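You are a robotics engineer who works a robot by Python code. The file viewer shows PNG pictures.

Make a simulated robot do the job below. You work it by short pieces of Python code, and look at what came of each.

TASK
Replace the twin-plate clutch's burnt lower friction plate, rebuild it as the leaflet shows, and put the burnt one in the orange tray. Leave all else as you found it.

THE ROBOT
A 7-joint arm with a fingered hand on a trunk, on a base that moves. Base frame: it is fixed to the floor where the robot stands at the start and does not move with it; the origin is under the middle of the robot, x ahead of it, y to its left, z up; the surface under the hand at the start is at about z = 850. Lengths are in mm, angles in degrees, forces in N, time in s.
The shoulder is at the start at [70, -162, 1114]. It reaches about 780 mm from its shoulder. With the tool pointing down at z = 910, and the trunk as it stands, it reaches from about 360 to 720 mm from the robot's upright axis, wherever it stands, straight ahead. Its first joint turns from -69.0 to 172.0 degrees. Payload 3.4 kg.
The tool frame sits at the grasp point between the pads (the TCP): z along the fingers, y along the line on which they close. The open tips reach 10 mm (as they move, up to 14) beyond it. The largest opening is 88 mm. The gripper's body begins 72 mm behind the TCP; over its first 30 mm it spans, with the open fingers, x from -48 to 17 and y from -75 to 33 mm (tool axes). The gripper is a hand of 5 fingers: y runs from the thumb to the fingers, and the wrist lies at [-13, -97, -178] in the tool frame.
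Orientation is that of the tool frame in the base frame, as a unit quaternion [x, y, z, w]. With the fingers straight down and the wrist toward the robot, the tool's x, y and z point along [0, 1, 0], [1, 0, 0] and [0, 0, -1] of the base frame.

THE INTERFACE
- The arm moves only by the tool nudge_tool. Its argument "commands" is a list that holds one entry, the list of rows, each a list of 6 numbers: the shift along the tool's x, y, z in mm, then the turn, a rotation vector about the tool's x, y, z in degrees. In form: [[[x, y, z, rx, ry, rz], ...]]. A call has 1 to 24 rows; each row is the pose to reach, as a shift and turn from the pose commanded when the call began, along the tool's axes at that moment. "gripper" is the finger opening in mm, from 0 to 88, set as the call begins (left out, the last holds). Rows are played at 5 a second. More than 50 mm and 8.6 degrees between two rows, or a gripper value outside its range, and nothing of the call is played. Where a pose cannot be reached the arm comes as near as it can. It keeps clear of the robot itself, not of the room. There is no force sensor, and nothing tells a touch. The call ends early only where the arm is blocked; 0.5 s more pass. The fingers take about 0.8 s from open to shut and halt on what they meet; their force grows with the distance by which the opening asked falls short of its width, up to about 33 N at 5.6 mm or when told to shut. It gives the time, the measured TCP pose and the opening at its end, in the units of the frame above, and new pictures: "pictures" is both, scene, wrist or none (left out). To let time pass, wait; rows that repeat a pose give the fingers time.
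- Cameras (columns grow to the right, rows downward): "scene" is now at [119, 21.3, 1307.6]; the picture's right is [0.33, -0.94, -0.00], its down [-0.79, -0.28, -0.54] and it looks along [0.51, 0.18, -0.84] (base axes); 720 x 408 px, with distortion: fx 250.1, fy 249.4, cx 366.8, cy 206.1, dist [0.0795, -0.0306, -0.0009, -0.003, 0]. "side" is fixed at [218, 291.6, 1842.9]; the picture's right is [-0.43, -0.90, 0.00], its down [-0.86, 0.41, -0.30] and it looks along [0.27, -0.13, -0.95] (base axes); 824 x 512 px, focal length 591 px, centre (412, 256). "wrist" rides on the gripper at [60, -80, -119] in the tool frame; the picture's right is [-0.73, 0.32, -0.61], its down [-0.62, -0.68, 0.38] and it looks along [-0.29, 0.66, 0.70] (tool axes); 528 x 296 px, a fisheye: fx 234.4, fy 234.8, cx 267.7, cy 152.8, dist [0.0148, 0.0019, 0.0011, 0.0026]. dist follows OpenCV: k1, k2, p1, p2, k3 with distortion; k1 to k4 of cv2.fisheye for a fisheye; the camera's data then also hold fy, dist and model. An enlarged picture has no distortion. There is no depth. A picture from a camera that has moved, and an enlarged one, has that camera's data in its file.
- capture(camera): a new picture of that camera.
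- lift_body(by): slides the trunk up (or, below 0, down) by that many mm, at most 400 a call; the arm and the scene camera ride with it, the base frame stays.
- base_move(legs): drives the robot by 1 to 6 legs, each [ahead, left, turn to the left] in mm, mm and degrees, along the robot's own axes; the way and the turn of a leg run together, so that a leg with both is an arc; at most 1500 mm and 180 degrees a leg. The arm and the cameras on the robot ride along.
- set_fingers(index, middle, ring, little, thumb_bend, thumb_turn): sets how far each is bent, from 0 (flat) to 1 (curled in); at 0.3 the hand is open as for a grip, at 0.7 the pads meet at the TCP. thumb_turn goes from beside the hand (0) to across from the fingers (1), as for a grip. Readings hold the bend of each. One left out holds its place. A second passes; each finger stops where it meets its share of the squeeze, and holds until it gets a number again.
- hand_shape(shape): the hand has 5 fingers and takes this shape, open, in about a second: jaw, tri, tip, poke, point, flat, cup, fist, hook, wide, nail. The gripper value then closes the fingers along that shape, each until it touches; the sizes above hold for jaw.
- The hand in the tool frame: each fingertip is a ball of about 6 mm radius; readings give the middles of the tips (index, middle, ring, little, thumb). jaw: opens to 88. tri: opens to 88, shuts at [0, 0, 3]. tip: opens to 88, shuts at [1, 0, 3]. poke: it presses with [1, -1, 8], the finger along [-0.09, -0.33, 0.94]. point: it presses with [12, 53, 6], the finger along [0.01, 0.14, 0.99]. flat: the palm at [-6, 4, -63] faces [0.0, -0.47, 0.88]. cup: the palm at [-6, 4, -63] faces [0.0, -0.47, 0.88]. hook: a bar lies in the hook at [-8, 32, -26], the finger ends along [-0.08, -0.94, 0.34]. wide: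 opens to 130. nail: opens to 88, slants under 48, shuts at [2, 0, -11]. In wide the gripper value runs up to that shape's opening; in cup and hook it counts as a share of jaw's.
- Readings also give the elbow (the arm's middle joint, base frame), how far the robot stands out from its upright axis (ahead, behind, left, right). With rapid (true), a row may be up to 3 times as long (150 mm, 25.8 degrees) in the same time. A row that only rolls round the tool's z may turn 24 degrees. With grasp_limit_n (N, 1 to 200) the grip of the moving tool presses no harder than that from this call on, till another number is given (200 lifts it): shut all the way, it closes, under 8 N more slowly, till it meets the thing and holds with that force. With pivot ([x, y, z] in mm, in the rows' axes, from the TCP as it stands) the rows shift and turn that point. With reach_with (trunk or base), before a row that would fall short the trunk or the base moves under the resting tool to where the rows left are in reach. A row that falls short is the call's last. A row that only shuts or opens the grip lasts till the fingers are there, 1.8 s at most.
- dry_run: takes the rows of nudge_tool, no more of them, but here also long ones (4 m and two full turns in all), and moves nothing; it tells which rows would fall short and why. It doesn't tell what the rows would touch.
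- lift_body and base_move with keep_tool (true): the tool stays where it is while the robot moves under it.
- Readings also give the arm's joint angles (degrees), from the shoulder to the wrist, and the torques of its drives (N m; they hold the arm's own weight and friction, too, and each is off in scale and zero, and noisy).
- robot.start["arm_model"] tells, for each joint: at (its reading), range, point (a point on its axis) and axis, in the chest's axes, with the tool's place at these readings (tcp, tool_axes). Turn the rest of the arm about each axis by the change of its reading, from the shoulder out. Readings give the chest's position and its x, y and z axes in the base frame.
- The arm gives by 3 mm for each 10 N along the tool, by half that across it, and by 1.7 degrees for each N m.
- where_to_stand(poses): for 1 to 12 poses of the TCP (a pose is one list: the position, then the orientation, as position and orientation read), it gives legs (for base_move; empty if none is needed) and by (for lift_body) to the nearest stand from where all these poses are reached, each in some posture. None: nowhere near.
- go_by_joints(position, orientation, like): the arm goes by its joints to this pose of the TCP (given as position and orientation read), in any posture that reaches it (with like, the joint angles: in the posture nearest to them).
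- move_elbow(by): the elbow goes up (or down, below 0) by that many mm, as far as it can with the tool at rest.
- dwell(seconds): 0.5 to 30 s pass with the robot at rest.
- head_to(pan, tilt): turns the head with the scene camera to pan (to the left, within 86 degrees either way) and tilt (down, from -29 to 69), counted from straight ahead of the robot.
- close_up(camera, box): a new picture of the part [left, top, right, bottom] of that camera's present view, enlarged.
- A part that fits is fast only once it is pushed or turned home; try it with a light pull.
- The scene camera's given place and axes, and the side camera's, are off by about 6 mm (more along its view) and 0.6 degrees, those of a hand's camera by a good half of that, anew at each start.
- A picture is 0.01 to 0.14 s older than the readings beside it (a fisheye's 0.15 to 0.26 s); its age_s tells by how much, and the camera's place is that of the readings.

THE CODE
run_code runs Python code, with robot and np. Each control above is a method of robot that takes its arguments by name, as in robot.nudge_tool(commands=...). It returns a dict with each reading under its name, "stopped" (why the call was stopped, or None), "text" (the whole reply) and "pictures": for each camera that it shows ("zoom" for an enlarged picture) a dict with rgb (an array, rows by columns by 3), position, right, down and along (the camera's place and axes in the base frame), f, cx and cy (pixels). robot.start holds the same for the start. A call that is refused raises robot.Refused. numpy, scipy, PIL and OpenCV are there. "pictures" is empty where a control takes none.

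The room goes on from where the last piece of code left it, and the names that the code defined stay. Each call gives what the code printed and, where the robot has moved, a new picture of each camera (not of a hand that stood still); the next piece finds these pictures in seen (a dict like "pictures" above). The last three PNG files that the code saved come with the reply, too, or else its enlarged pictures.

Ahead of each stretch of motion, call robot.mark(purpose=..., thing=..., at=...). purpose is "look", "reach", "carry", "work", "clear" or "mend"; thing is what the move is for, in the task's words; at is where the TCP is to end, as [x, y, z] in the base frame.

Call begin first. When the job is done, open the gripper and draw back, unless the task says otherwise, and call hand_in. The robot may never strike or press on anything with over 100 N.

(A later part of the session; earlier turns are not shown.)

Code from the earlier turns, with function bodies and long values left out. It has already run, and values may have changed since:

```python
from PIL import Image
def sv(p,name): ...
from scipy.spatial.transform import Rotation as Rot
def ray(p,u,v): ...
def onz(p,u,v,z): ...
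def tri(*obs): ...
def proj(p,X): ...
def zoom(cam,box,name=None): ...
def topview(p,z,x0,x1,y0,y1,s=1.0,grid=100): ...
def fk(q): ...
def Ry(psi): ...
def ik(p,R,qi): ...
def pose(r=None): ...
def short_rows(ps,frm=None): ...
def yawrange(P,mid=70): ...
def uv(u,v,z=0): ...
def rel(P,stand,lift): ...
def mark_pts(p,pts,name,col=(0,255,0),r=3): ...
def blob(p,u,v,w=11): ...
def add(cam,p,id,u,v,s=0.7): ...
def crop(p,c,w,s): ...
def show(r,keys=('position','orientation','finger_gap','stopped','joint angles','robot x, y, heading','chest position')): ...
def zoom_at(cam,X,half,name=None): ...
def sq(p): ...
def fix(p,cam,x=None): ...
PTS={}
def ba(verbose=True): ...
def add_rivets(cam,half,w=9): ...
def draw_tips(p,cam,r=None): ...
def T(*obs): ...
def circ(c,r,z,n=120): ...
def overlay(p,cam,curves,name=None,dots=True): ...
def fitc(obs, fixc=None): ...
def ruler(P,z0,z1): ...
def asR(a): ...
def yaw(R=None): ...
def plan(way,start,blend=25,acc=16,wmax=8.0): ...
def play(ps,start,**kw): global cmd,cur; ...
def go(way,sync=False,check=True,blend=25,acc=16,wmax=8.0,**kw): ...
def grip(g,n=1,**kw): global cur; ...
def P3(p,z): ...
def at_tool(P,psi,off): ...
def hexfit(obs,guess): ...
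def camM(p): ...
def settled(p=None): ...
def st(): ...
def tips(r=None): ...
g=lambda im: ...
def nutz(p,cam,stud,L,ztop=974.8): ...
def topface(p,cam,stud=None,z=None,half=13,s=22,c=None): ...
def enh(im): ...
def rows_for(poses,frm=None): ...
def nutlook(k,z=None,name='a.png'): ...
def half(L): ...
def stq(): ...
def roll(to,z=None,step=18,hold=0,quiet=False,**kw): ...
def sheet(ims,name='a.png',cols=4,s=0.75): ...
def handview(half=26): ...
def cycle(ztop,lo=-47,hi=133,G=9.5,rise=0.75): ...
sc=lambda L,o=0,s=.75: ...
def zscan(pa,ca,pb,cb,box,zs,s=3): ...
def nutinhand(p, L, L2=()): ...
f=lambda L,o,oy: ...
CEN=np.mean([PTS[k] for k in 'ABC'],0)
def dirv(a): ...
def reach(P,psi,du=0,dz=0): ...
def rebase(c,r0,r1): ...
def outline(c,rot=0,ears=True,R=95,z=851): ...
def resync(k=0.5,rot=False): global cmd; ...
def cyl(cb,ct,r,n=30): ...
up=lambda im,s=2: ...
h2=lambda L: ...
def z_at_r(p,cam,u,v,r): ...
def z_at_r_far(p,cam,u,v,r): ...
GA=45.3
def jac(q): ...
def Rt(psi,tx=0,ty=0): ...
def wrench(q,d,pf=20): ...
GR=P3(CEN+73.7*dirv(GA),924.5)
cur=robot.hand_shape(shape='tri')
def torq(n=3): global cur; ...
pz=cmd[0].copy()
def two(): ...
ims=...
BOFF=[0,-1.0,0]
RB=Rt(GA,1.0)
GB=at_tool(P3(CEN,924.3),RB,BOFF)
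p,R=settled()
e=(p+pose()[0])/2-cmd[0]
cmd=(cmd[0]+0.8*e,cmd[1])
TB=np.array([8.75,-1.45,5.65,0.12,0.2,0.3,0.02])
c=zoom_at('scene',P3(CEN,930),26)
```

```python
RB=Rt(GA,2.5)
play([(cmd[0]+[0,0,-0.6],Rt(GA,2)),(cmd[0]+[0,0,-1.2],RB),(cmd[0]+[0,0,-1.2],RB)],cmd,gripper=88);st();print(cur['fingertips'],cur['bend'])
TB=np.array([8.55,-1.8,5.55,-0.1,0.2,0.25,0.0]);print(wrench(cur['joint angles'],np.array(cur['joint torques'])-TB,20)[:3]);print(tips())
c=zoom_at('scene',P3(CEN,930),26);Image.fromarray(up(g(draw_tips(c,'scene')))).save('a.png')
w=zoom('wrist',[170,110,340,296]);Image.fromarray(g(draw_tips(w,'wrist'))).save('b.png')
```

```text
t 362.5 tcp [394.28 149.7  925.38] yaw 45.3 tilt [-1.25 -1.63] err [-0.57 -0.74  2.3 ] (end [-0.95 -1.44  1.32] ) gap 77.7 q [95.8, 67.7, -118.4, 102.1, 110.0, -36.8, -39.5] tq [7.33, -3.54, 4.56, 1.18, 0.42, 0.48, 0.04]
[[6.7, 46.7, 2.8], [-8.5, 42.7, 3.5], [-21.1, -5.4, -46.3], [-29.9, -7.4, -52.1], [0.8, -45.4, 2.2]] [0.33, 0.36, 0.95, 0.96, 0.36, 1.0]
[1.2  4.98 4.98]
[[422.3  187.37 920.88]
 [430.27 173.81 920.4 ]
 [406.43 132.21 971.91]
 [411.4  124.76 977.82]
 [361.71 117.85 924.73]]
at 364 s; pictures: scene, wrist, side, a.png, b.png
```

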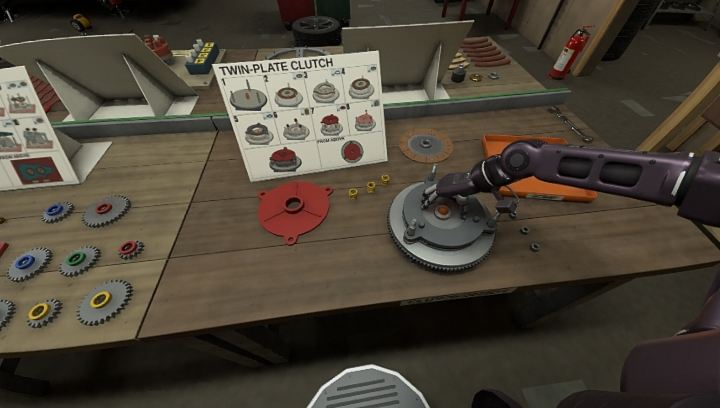

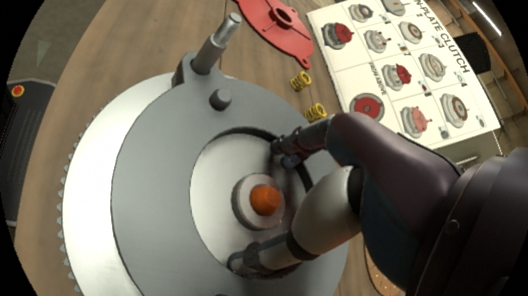

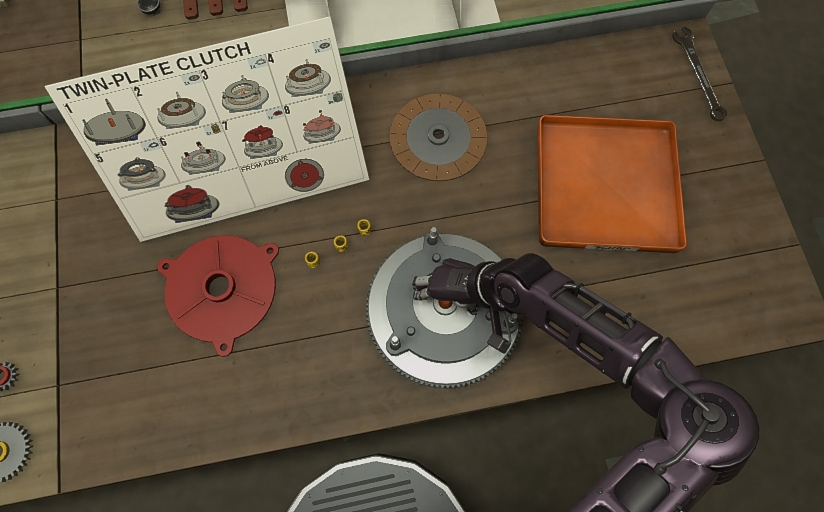

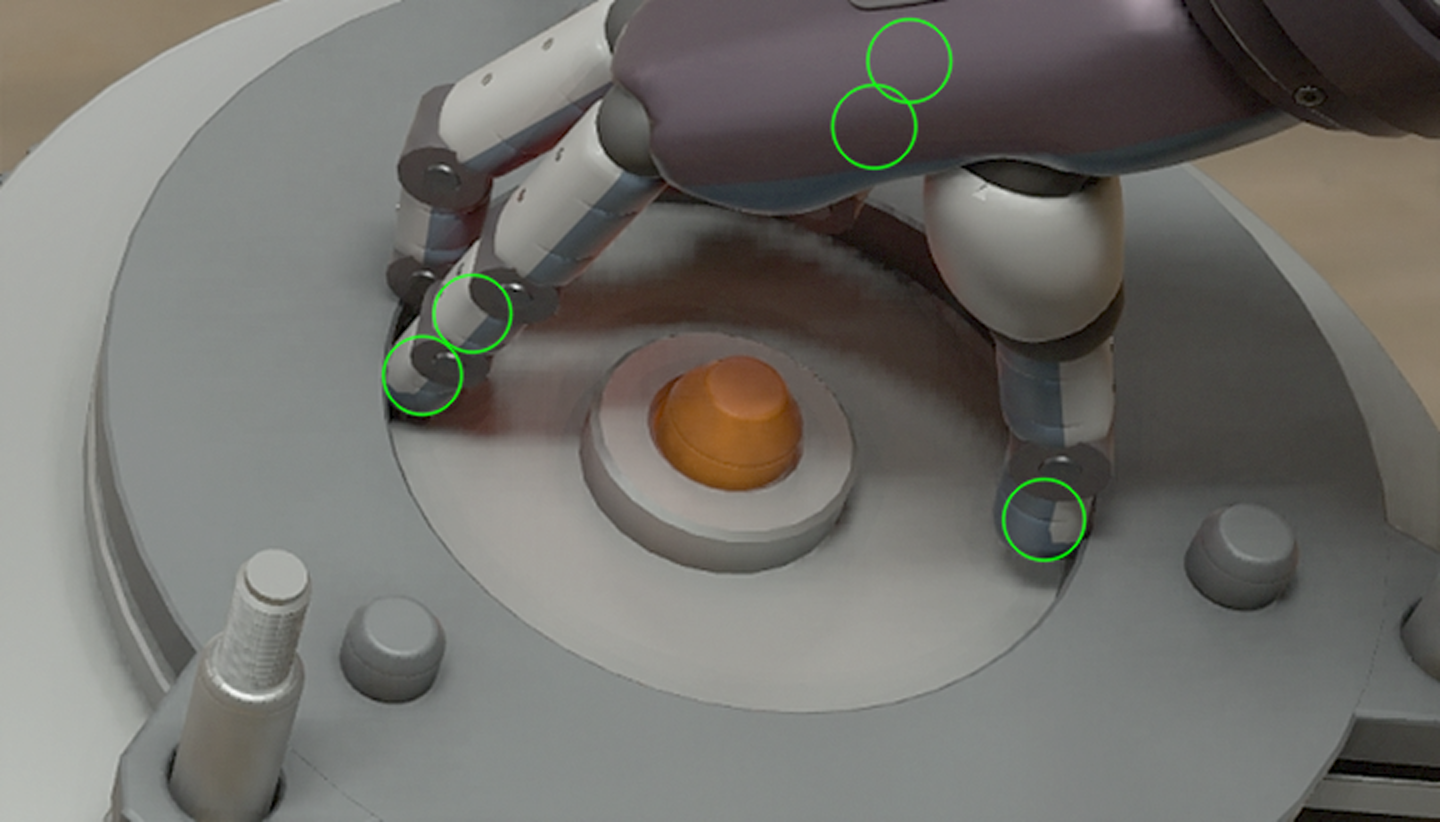

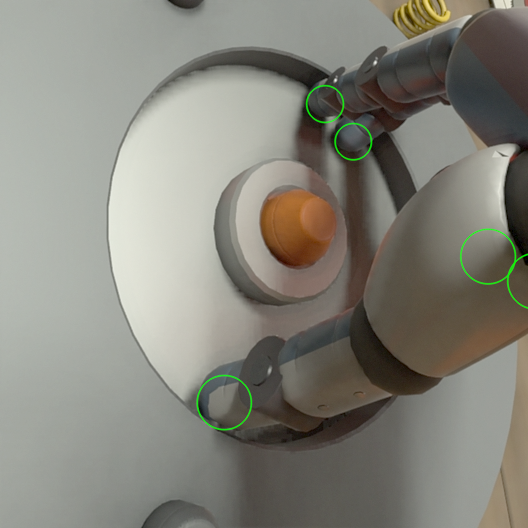

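```python
def lift_steps(n,dz,stopF=None):
    out=[]
    for i in range(n):
        play([(cmd[0]+[0,0,dz],cmd[1])],cmd)
        F=wrench(cur['joint angles'],np.array(cur['joint torques'])-TB,10)[:3];p,R=settled()
        print('cmd %.1f z %.1f'%(cmd[0][2],(p[2]+pose()[0][2])/2),'F',F,[cur['fingertips'][k] for k in(0,1,4)],cur['finger_gap'])
        out.append(g(zoom_at('scene',P3(CEN,925),40)['rgb']))
        if stopF and stopF(F): break
    return out
ims=lift_steps(4,3,lambda F:cur['finger_gap']>86)
sheet(ims,cols=2,s=1)
```

```text
cmd 926.1 z 925.4 F [-0.26  7.33 -0.18] [[6.8, 48.7, 2.2], [-6.9, 47.1, 4.3], [0.2, -41.8, 3.9]] 81.5
cmd 929.1 z 926.0 F [ 0.78  4.42 -5.02] [[6.8, 48.7, 2.2], [-6.9, 47.1, 4.3], [-0.2, -41.9, 2.1]] 80.1
cmd 932.1 z 929.3 F [ 0.09  1.82 -5.26] [[7.5, 47.0, 2.7], [-6.9, 47.1, 4.3], [0.7, -44.2, 2.7]] 82.5
cmd 935.1 z 929.3 F [ 0.51  3.43 -7.15] [[7.3, 48.7, 2.8], [-7.9, 47.4, 4.7], [0.0, -44.5, 2.8]] 82.0
at 368 s; pictures: scene, wrist, side, a.png
```

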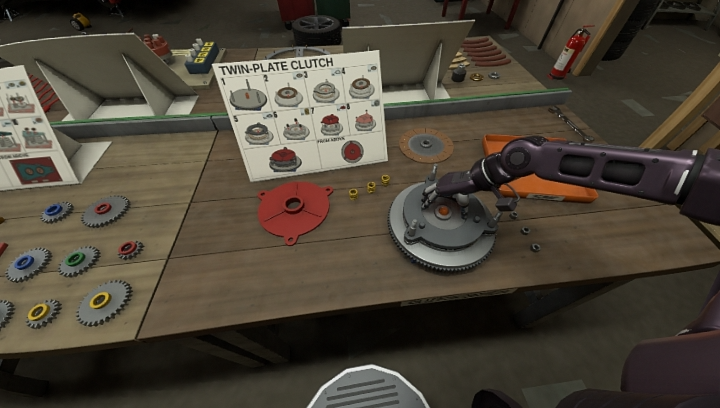

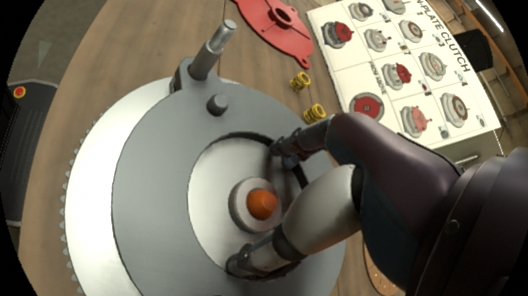

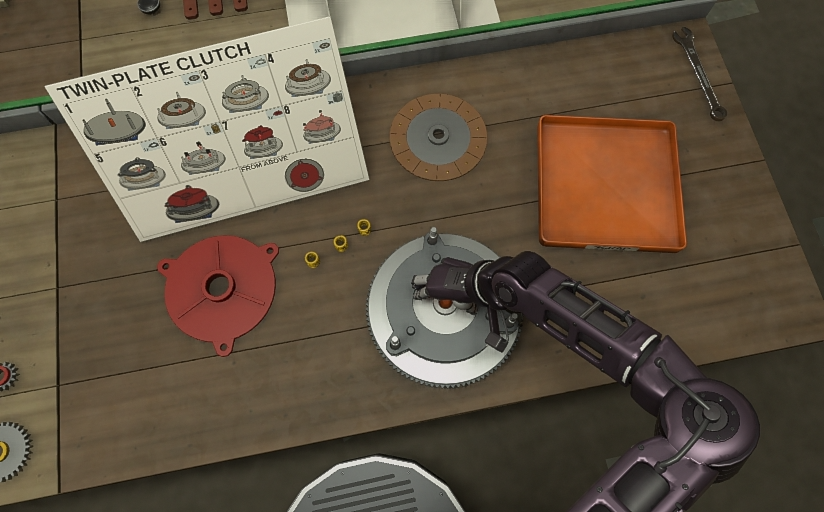

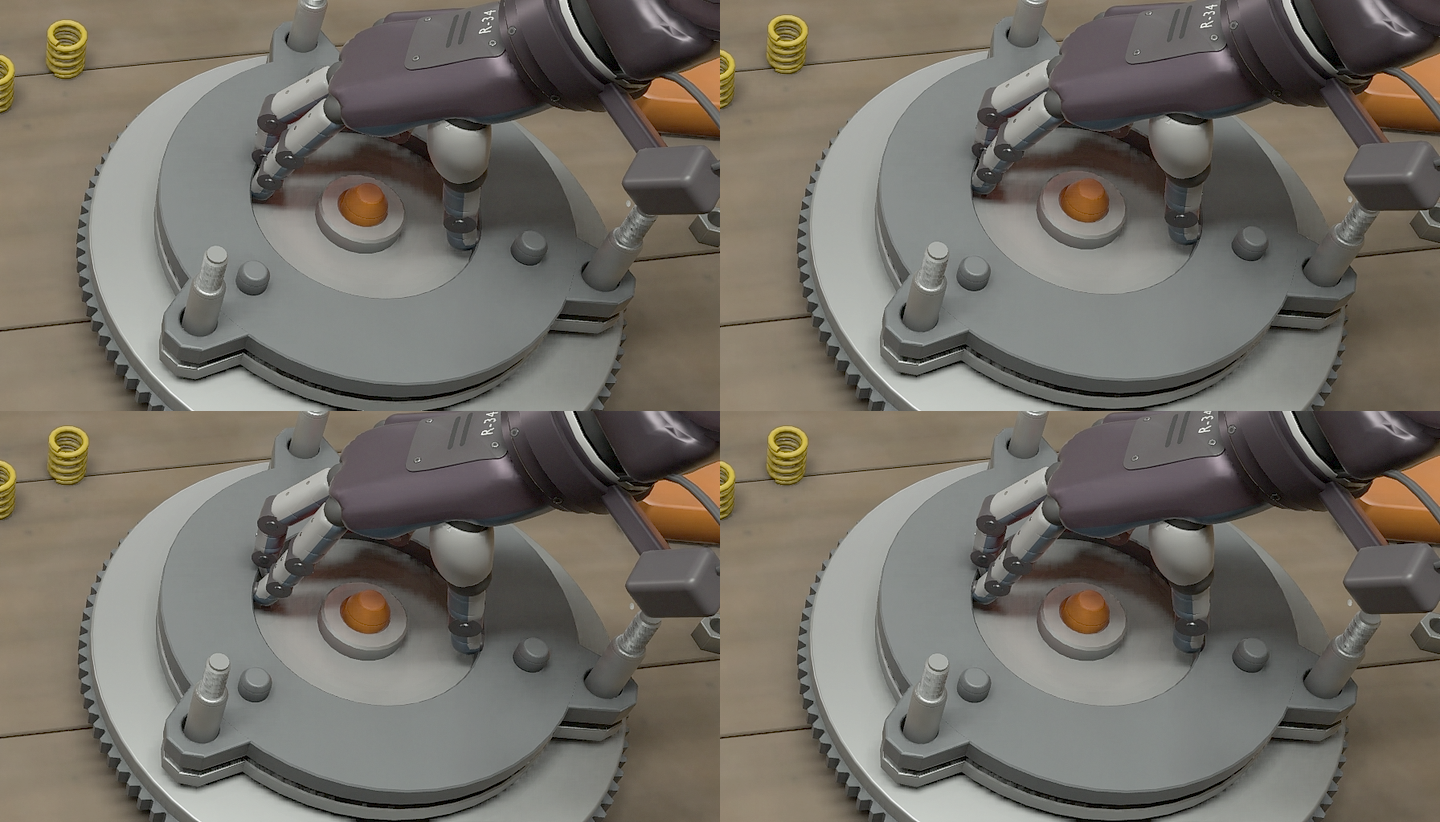

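```python
robot.mark(purpose='look',thing='pressure ring',at=GB.tolist())
def rd(tag=''):
    F=wrench(cur['joint angles'],np.array(cur['joint torques'])-TB,20)[:3];p,R=settled();pm=(p+pose()[0])/2
    print(tag,'pos(tool axes, from cmd)',cmd[1].T@(pm-cmd[0]),'z %.1f'%pm[2],'F',F,'tips',[cur['fingertips'][k] for k in(0,1,4)],'bend',cur['bend'])
play([(P3(cmd[0],930),Rt(GA,1.5)),(P3(cmd[0],925.5),Rt(GA,0))],cmd,gripper=66);rd('free')
cur=robot.set_fingers(thumb_bend=0.3);rd('t.3')
cur=robot.set_fingers(thumb_bend=0.15);rd('t.15')
cur=robot.set_fingers(thumb_bend=0.0);rd('t0')
c=zoom_at('scene',P3(CEN,930),26);Image.fromarray(up(g(draw_tips(c,'scene')))).save('a.png')
```

```text
free pos(tool axes, from cmd) [-0.22 -0.02  0.83] z 924.7 F [ 0.12 -0.54 -1.1 ] tips [[7.1, 36.4, 4.2], [-7.6, 36.8, 3.3], [0.2, -35.0, 2.7]] bend [0.42, 0.42, 0.95, 0.96, 0.41, 0.99]
t.3 pos(tool axes, from cmd) [1.07 2.44 1.2 ] z 924.3 F [-0.36 -5.85 -2.38] tips [[8.0, 38.6, 3.7], [-8.3, 38.3, 2.7], [-3.8, -48.0, 1.6]] bend [0.4, 0.41, 0.95, 0.96, 0.08, 1.0]
t.15 pos(tool axes, from cmd) [ 0.17  3.65 -0.37] z 925.9 F [-0.29 -8.17 -0.47] tips [[8.0, 38.6, 3.7], [-8.6, 36.7, 3.3], [-2.9, -49.9, 0.7]] bend [0.4, 0.41, 0.95, 0.96, 0.17, 1.0]
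t0 pos(tool axes, from cmd) [-0.01  1.45  0.76] z 924.7 F [-0.18 -5.36 -1.44] tips [[8.0, 38.6, 3.7], [-7.8, 37.3, 3.8], [-1.8, -48.5, 0.8]] bend [0.4, 0.41, 0.95, 0.96, 0.2, 1.0]
at 373 s; pictures: scene, wrist, side, a.png
```

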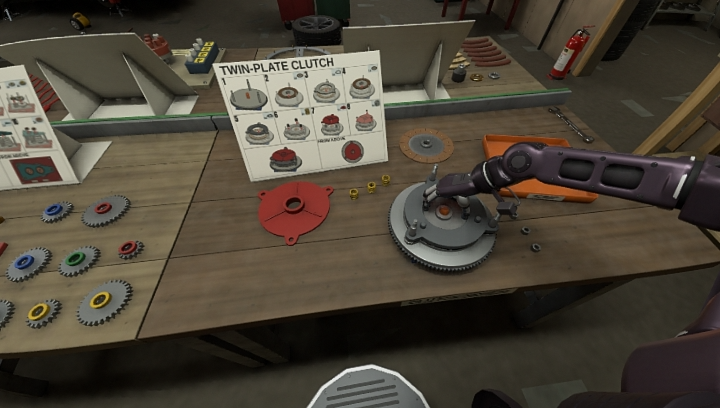

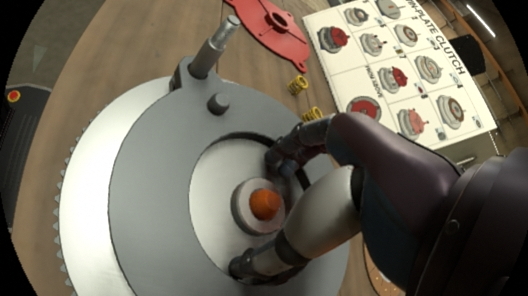

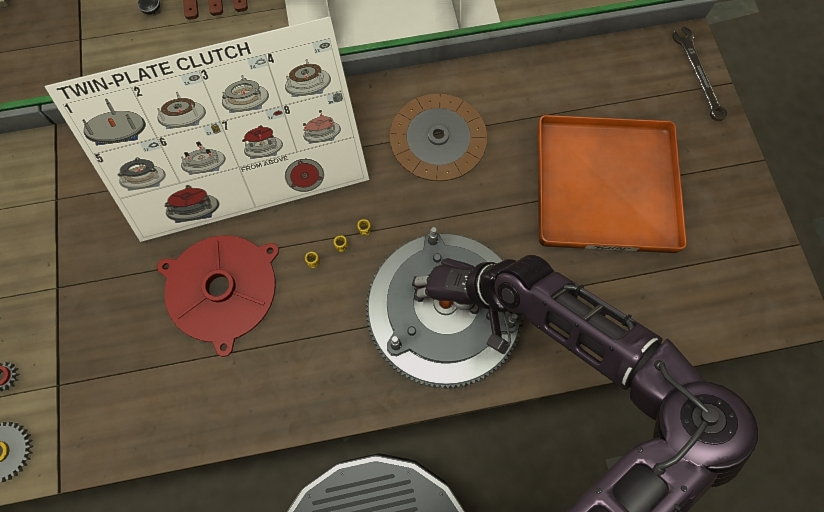

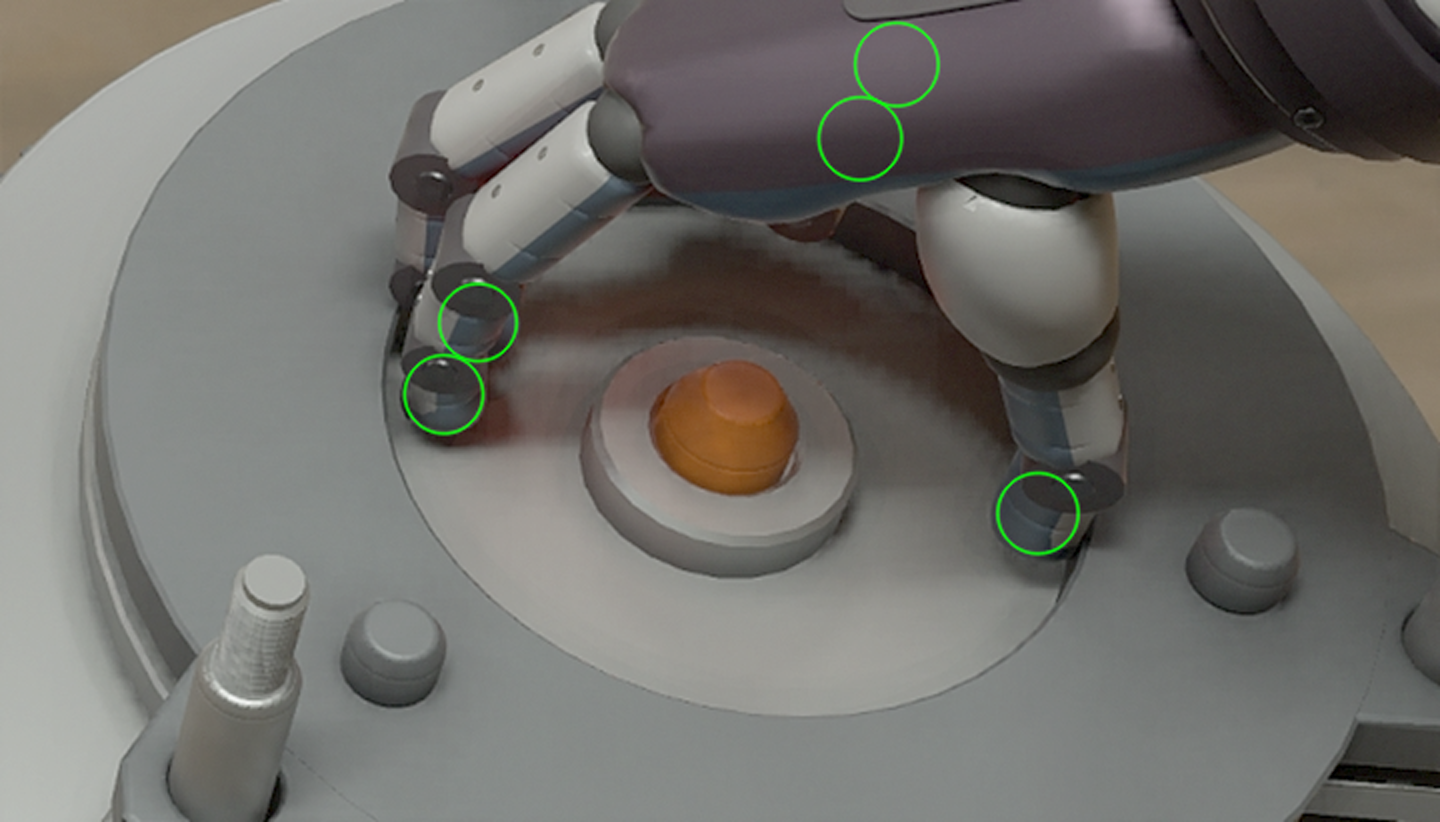

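```python
robot.mark(purpose='reach',thing='upper friction plate hub',at=P3(CEN,923).tolist())
RH=Rt(GA,-1.5)
GH=at_tool(P3(CEN,922.3),RH,[0,-2.0,0])
play([(P3(GH,925.5),Rt(GA,-.5)),(P3(GH,924),RH),(GH,RH)],cmd,gripper=44);rd('down')
grip(0,2,grasp_limit_n=200);rd('shut');print(tips())
c=zoom_at('scene',P3(CEN,925),16);Image.fromarray(up(g(c['rgb']))).save('a.png')
w=zoom('wrist',[215,150,305,260]);Image.fromarray(g(draw_tips(w,'wrist'))).save('b.png')
```

```text
down pos(tool axes, from cmd) [-0.36 -0.8  -1.97] z 924.3 F [0.44 1.99 1.92] tips [[7.1, 20.0, 1.9], [-7.3, 20.4, 1.1], [1.0, -23.2, 3.5]] bend [0.58, 0.59, 0.97, 0.98, 0.55, 1.0]
t 374.5 tcp [395.91 153.04 924.62] yaw 45.3 tilt [1.08 0.97] err [0.36 1.89 2.27] (end [0.15 0.65 1.45] ) gap 22.8 q [92.7, 69.2, -115.9, 101.8, 113.9, -34.7, -44.4] tq [7.31, -0.68, 4.79, -1.16, -0.07, 0.11, -0.09]
tips [[3.5, 18.2, 2.3], [-6.3, 17.2, 3.1], [-21.1, -5.2, -53.7], [-30.2, -6.1, -57.9], [1.5, -25.5, 2.7]]
shut pos(tool axes, from cmd) [ 0.71  1.13 -1.83] z 924.2 F [-1.28 -1.72  2.07] tips [[3.5, 18.2, 2.3], [-6.3, 17.2, 3.1], [1.5, -25.5, 2.7]] bend [0.59, 0.6, 1.0, 1.0, 0.55, 1.0]
[[406.26 168.48 922.78]
 [412.54 160.89 921.97]
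 [406.24 133.6  978.21]
 [412.   126.49 982.39]
 [376.96 136.02 921.28]]
at 375 s; pictures: scene, wrist, side, a.png, b.png
```

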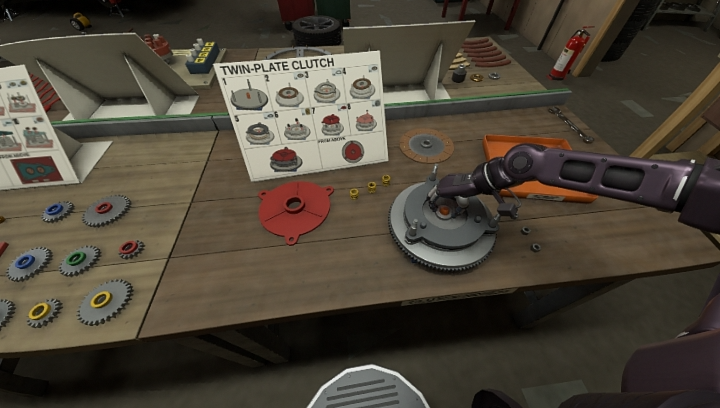

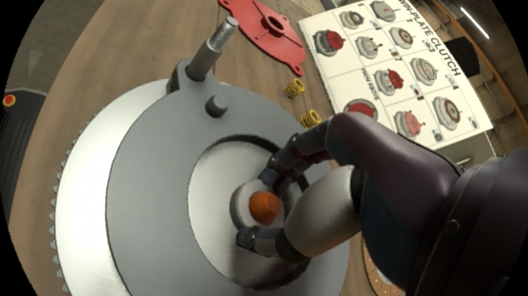

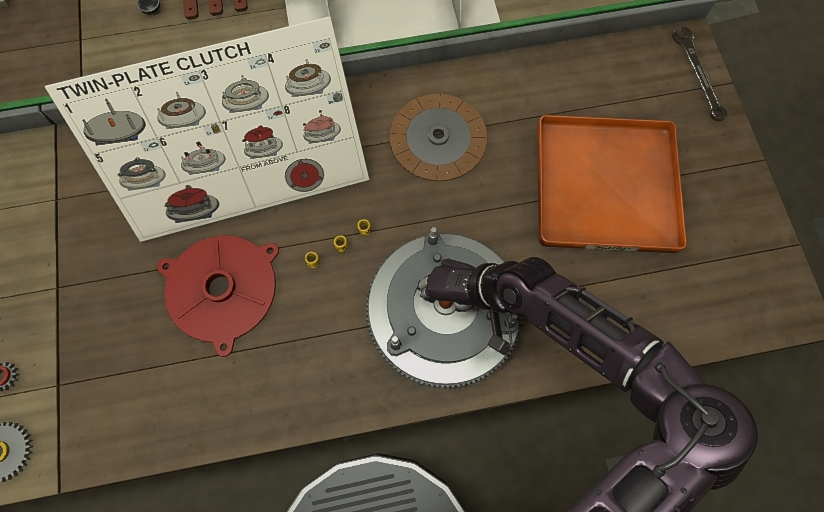

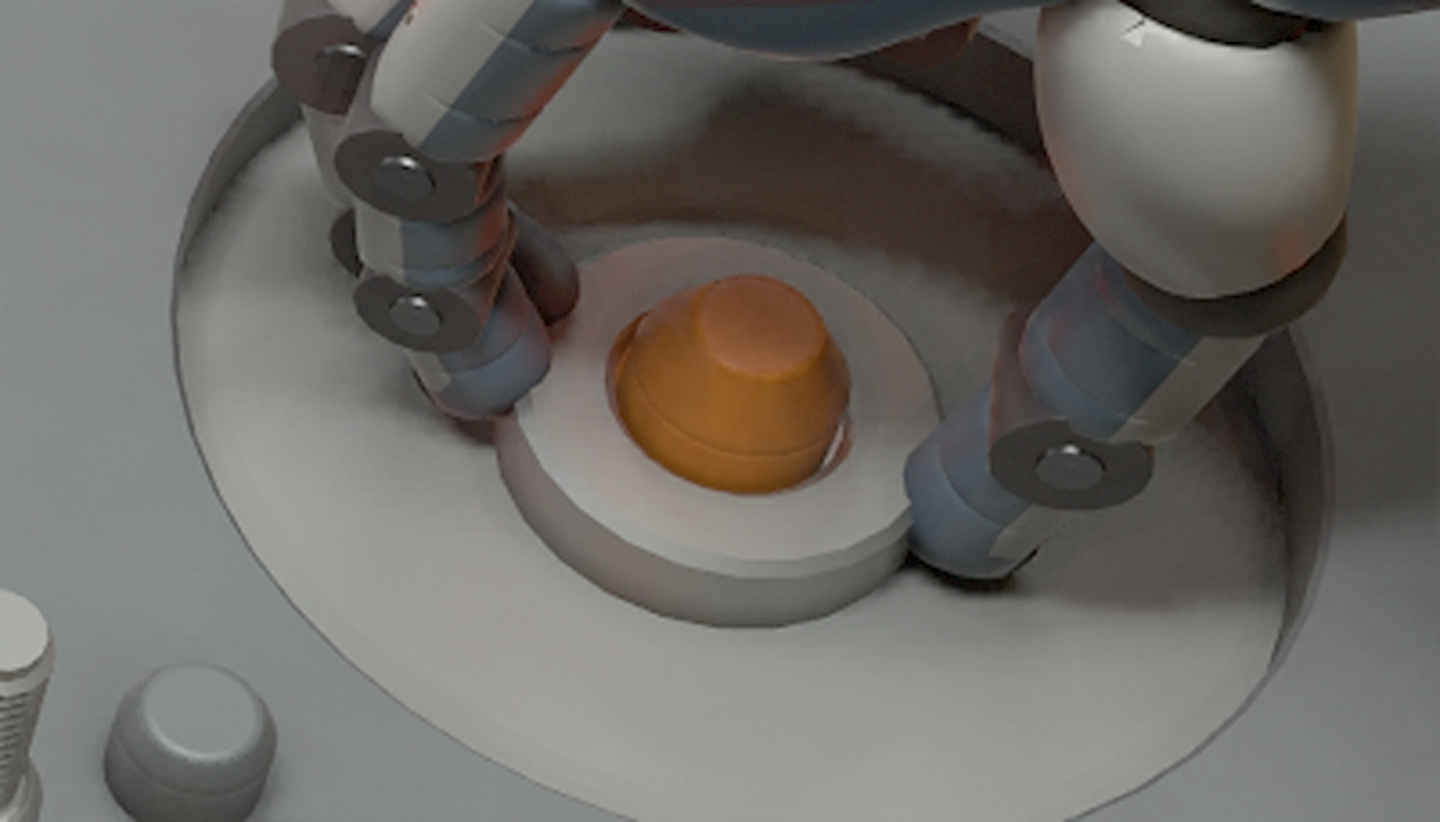

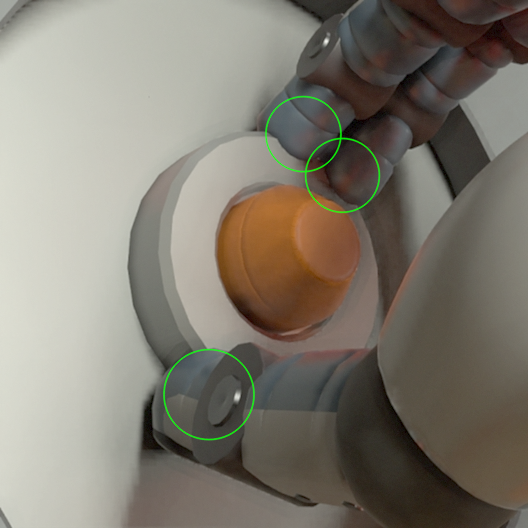

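```python
import inspect, time
a=zoom_at('scene',P3(CEN,925),50,'a.png'); b=zoom_at('side',P3(CEN,925),90,'b.png')
w=robot.capture(camera='wrist')['pictures']['wrist']
from PIL import Image
Image.fromarray(w['rgb']).resize((1056,592)).save('c.png')
print(cur['text'])
```

```text
time: 374.5
position: [395.7, 151.8, 923.8]
orientation: [0.38, 0.925, 0.011, 0.007]
finger_gap: 22.8
shape: tri
bend: [0.59, 0.6, 1.0, 1.0, 0.55, 1.0]
fingertips: [[3.5, 18.2, 2.3], [-6.3, 17.2, 3.1], [-21.1, -5.2, -53.7], [-30.2, -6.1, -57.9], [1.5, -25.5, 2.7]]
joint angles: [92.7, 69.2, -115.9, 101.8, 113.9, -34.7, -44.4]
joint torques: [7.31, -0.68, 4.79, -1.16, -0.07, 0.11, -0.09]
elbow: [93.1, 19.2, 1203.7]
joints allow a turn about the tool's z of: [10.0, -90.0]
trunk travel left (down, up): [-693.0, 247.0]
robot x, y, heading: [5.0, 495.4, -13.9]
stands out: [515.0, 261.0, 261.0, 511.0]
chest position: [4.9, 495.7, 1209.7]
chest axes: [[0.9715, -0.237, 0.0001], [0.237, 0.9715, 0.0014], [-0.0004, -0.0013, 1.0]]
head pan, tilt: [-7.9, 52.1]
at 375 s; pictures: a.png, b.png, c.png
```

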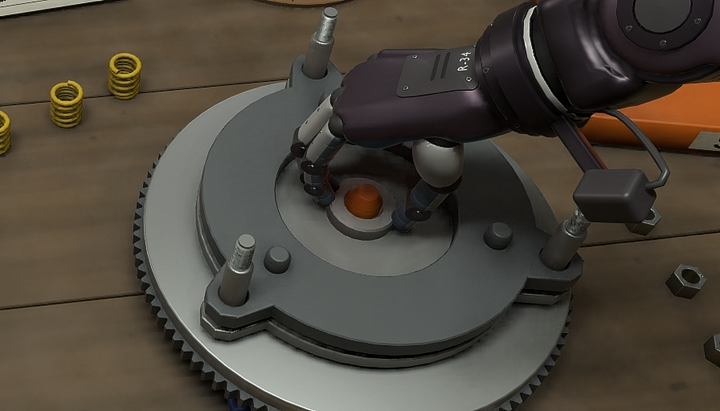

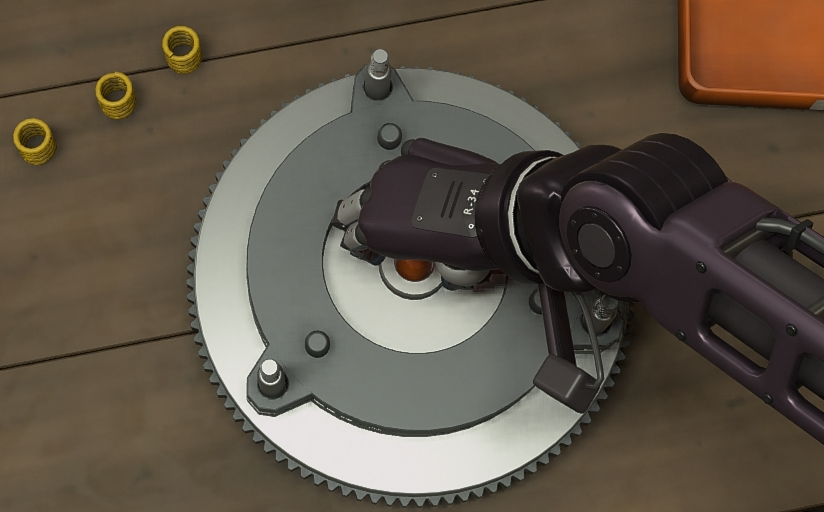

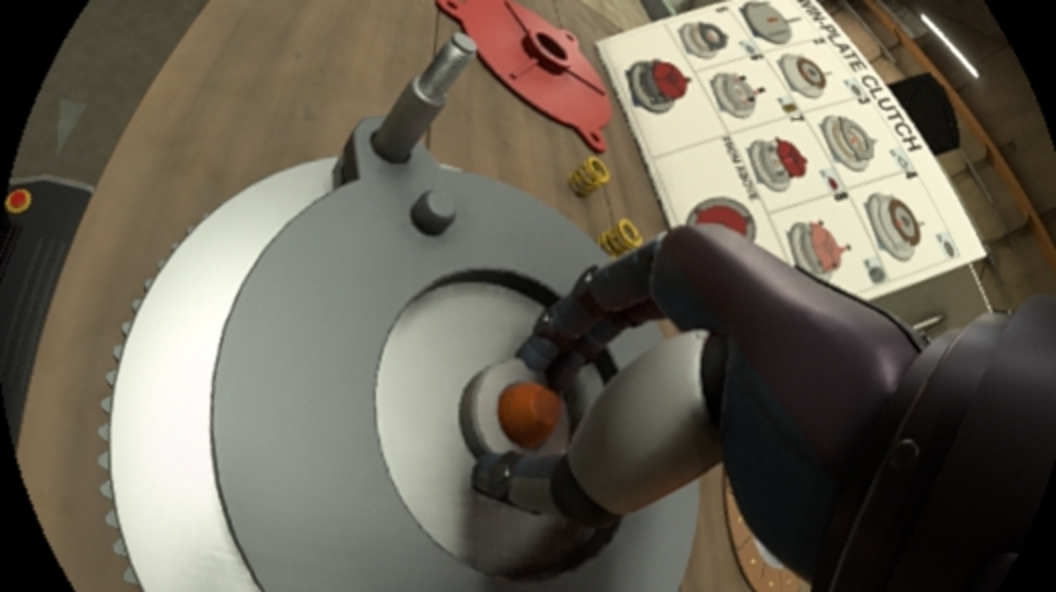

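```python
robot.mark(purpose='reach',thing='upper friction plate (hub), with the pressure ring on it',at=[395.5,151.1,921])
P=cmd[0].copy()
play([(P+[0,0,-2],Rt(GA,-0.5)),(P+[0,0,-4.3],Rt(GA,0.3)),(P+[0,0,-4.3],Rt(GA,0.3))],cmd,gripper=42)
rd('open');print(tips()[[0,1,4]])
grip(0,2);rd('shut');print(tips()[[0,1,4]])
a=zoom_at('scene',P3(CEN,920),16,'a.png');b=handview(30);Image.fromarray(g(b['rgb'])).save('b.png')
```

```text
open pos(tool axes, from cmd) [-0.25 -1.37 -5.18] z 923.2 F [0.28 2.34 8.93] tips [[5.1, 31.2, 3.0], [-6.5, 29.5, 3.2], [1.3, -32.2, 1.6]] bend [0.48, 0.5, 0.97, 0.98, 0.49, 0.99]
[[413.46 175.64 919.96]
 [420.49 166.26 919.84]
 [371.45 128.01 921.58]]
t 376.5 tcp [394.65 149.4  922.68] yaw 45.2 tilt [ 0.02 -0.53] err [-0.9  -1.76  4.62] (end [-2.05 -0.15  3.95] ) gap 26.2 q [93.6, 68.4, -116.8, 101.8, 111.5, -35.6, -41.8] tq [5.51, -1.63, 3.68, -0.05, 0.04, 0.39, -0.14]
tips [[7.0, 20.4, 2.3], [-9.1, 19.8, 2.3], [-21.0, -5.9, -52.8], [-29.9, -6.1, -57.4], [1.2, -24.1, 2.0]]
shut pos(tool axes, from cmd) [ 0.38 -1.74 -4.28] z 922.3 F [-0.71  3.16  8.17] tips [[7.0, 20.4, 2.3], [-9.1, 19.8, 2.3], [1.2, -24.1, 2.0]] bend [0.58, 0.58, 1.0, 1.0, 0.55, 1.0]
[[404.05 168.78 920.2 ]
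 [415.06 157.02 920.31]
 [376.83 133.12 920.82]]
at 377 s; pictures: scene, wrist, side, a.png, b.png
```

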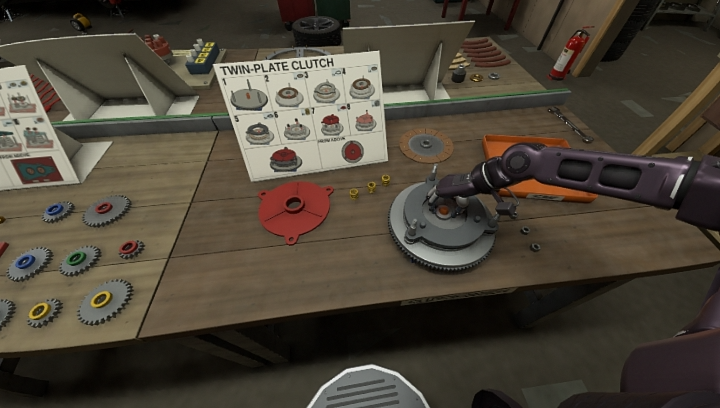

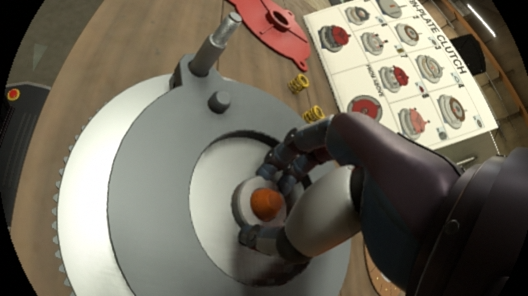

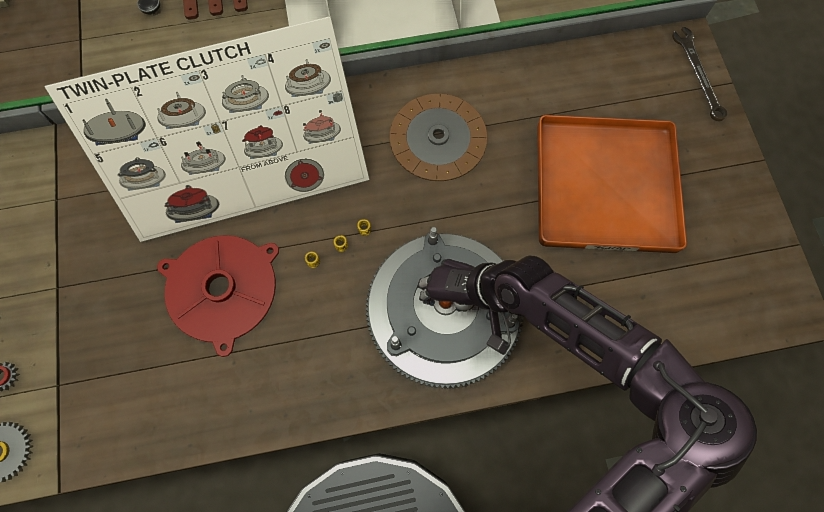

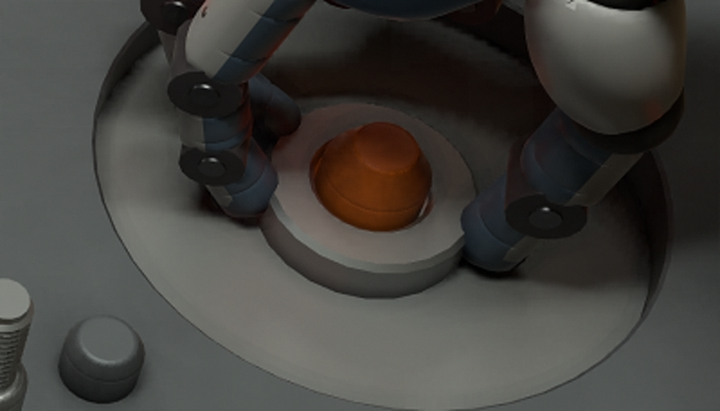

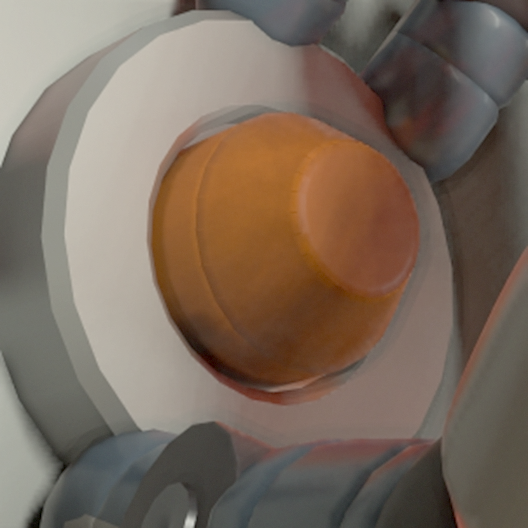

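```python
robot.mark(purpose='carry',thing='upper friction plate with the pressure ring on it',at=[394.8,150.4,940])
play([(cmd[0]+[-0.7,-0.7,5],cmd[1])],cmd)
hist=[0]
def stopF(F):
    f=-F[2];bad=f<max(hist)-6;hist.append(f);return bad
ims=lift_steps(4,4,stopF)
sheet(ims,'a.png',2,1)
print(tips()[[0,1,4]])
b=handview(30);Image.fromarray(g(b['rgb'])).save('b.png')
```

```text
cmd 927.1 z 923.6 F [ 3.18 -0.84 -8.17] [[7.3, 20.3, 3.1], [-6.1, 20.9, 2.5], [2.0, -24.2, 2.7]] 25.9
cmd 931.1 z 936.3 F [-4.32  4.14 10.29] [[5.1, 7.2, 0.4], [-10.2, 8.8, -1.8], [0.5, -6.5, -1.8]] 18.4
[[394.01 158.98 936.52]
 [405.98 149.34 938.8 ]
 [387.61 146.04 938.8 ]]
at 378 s; pictures: scene, wrist, side, a.png, b.png
```

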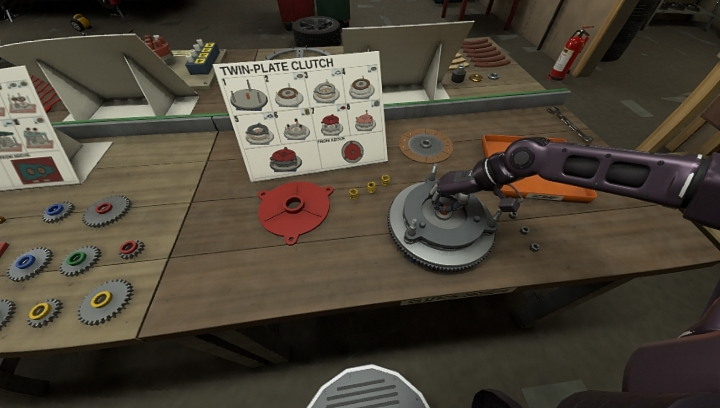

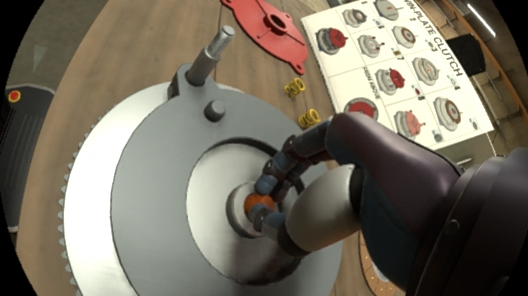

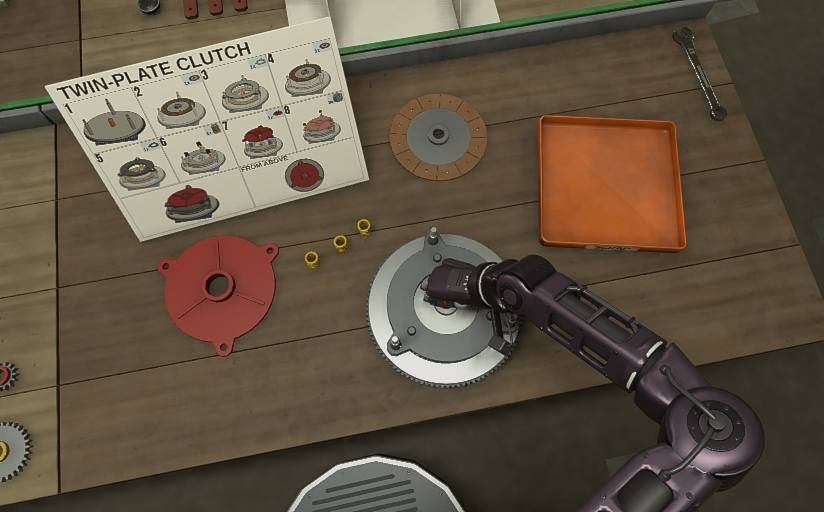

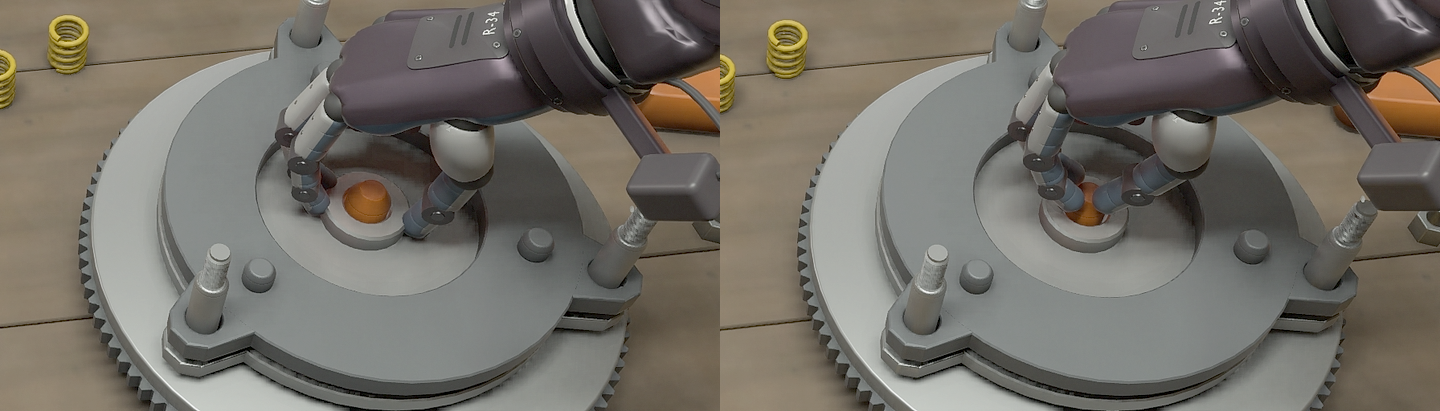

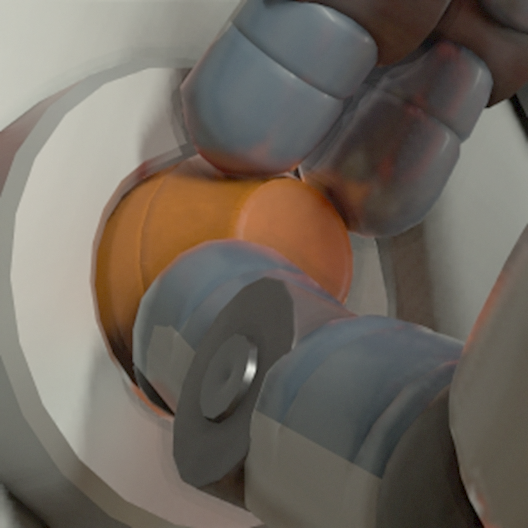

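```python
robot.mark(purpose='mend',thing='hand off the centre pin',at=[394.8,150.4,950])
go([(cmd[0]+[0,0,22],Ry(GA))],gripper=40)
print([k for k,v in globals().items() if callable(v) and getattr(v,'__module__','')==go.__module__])
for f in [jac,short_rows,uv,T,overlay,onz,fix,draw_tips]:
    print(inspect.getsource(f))
print(robot.start['arm_model'])
print(cur['text'])
```

```text
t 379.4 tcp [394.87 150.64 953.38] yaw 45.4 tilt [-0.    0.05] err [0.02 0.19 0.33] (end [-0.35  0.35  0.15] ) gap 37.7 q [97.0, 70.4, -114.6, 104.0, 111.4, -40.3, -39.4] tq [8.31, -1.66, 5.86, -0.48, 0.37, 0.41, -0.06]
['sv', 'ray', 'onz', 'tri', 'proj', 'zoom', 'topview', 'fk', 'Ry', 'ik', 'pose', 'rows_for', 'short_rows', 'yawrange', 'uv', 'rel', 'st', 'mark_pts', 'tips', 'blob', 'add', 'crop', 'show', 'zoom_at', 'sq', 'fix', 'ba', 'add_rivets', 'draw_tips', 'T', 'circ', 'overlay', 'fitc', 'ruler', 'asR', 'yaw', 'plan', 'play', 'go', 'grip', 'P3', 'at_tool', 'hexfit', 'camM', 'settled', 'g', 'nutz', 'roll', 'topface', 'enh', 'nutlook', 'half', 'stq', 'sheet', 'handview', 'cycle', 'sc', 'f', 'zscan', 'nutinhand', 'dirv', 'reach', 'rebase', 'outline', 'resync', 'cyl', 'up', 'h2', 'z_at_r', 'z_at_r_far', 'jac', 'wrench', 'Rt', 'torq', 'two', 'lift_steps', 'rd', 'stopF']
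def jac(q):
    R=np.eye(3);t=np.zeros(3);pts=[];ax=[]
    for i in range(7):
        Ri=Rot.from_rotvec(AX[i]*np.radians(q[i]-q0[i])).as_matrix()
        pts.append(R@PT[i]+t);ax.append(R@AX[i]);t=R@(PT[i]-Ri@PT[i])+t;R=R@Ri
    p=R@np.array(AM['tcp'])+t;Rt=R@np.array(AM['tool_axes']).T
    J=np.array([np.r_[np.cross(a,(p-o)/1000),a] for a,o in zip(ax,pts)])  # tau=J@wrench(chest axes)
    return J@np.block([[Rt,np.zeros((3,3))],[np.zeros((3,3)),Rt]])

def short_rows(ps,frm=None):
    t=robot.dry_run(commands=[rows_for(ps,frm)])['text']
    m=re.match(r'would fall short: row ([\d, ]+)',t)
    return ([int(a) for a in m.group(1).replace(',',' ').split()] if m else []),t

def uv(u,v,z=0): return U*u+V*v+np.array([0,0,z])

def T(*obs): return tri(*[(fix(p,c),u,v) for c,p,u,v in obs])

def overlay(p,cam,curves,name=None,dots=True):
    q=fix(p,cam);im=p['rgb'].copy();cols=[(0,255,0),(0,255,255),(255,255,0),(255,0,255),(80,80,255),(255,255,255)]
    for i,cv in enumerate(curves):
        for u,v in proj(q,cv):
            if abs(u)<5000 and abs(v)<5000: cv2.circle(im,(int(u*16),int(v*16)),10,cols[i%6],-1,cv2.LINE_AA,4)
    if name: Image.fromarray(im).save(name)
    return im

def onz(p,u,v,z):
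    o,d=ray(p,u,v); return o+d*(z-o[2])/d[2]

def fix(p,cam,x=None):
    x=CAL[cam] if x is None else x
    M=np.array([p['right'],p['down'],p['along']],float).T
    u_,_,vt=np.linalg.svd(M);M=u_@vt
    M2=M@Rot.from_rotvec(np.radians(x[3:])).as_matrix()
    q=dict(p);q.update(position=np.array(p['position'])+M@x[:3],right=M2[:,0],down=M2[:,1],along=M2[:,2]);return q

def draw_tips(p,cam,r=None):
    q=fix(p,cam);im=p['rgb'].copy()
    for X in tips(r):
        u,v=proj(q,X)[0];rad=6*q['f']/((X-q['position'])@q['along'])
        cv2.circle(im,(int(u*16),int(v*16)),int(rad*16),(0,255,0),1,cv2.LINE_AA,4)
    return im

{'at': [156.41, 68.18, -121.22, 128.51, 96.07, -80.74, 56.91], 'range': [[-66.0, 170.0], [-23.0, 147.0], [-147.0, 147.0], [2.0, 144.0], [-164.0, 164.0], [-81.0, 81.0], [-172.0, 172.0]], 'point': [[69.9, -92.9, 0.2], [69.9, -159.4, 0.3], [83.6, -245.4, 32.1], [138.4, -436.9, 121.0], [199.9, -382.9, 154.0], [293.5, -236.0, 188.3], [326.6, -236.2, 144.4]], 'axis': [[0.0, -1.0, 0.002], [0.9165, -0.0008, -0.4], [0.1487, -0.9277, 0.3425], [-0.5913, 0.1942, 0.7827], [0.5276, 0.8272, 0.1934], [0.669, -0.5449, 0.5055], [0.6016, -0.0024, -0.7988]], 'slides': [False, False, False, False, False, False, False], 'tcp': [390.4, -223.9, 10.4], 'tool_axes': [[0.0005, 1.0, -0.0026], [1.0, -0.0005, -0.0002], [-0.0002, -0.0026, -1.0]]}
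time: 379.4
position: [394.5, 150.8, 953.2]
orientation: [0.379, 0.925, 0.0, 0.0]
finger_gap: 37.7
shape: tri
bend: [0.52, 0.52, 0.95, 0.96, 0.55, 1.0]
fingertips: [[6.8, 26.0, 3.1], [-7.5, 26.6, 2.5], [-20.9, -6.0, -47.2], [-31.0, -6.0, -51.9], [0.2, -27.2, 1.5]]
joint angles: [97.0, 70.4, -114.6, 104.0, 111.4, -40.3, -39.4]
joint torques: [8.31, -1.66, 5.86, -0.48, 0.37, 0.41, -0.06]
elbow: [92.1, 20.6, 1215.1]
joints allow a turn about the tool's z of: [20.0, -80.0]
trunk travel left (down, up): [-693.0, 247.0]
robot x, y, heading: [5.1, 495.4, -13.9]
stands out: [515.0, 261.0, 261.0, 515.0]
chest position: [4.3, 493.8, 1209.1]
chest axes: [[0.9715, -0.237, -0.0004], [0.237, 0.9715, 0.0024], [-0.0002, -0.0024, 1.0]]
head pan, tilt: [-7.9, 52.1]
at 379 s; pictures: scene, wrist, side
```

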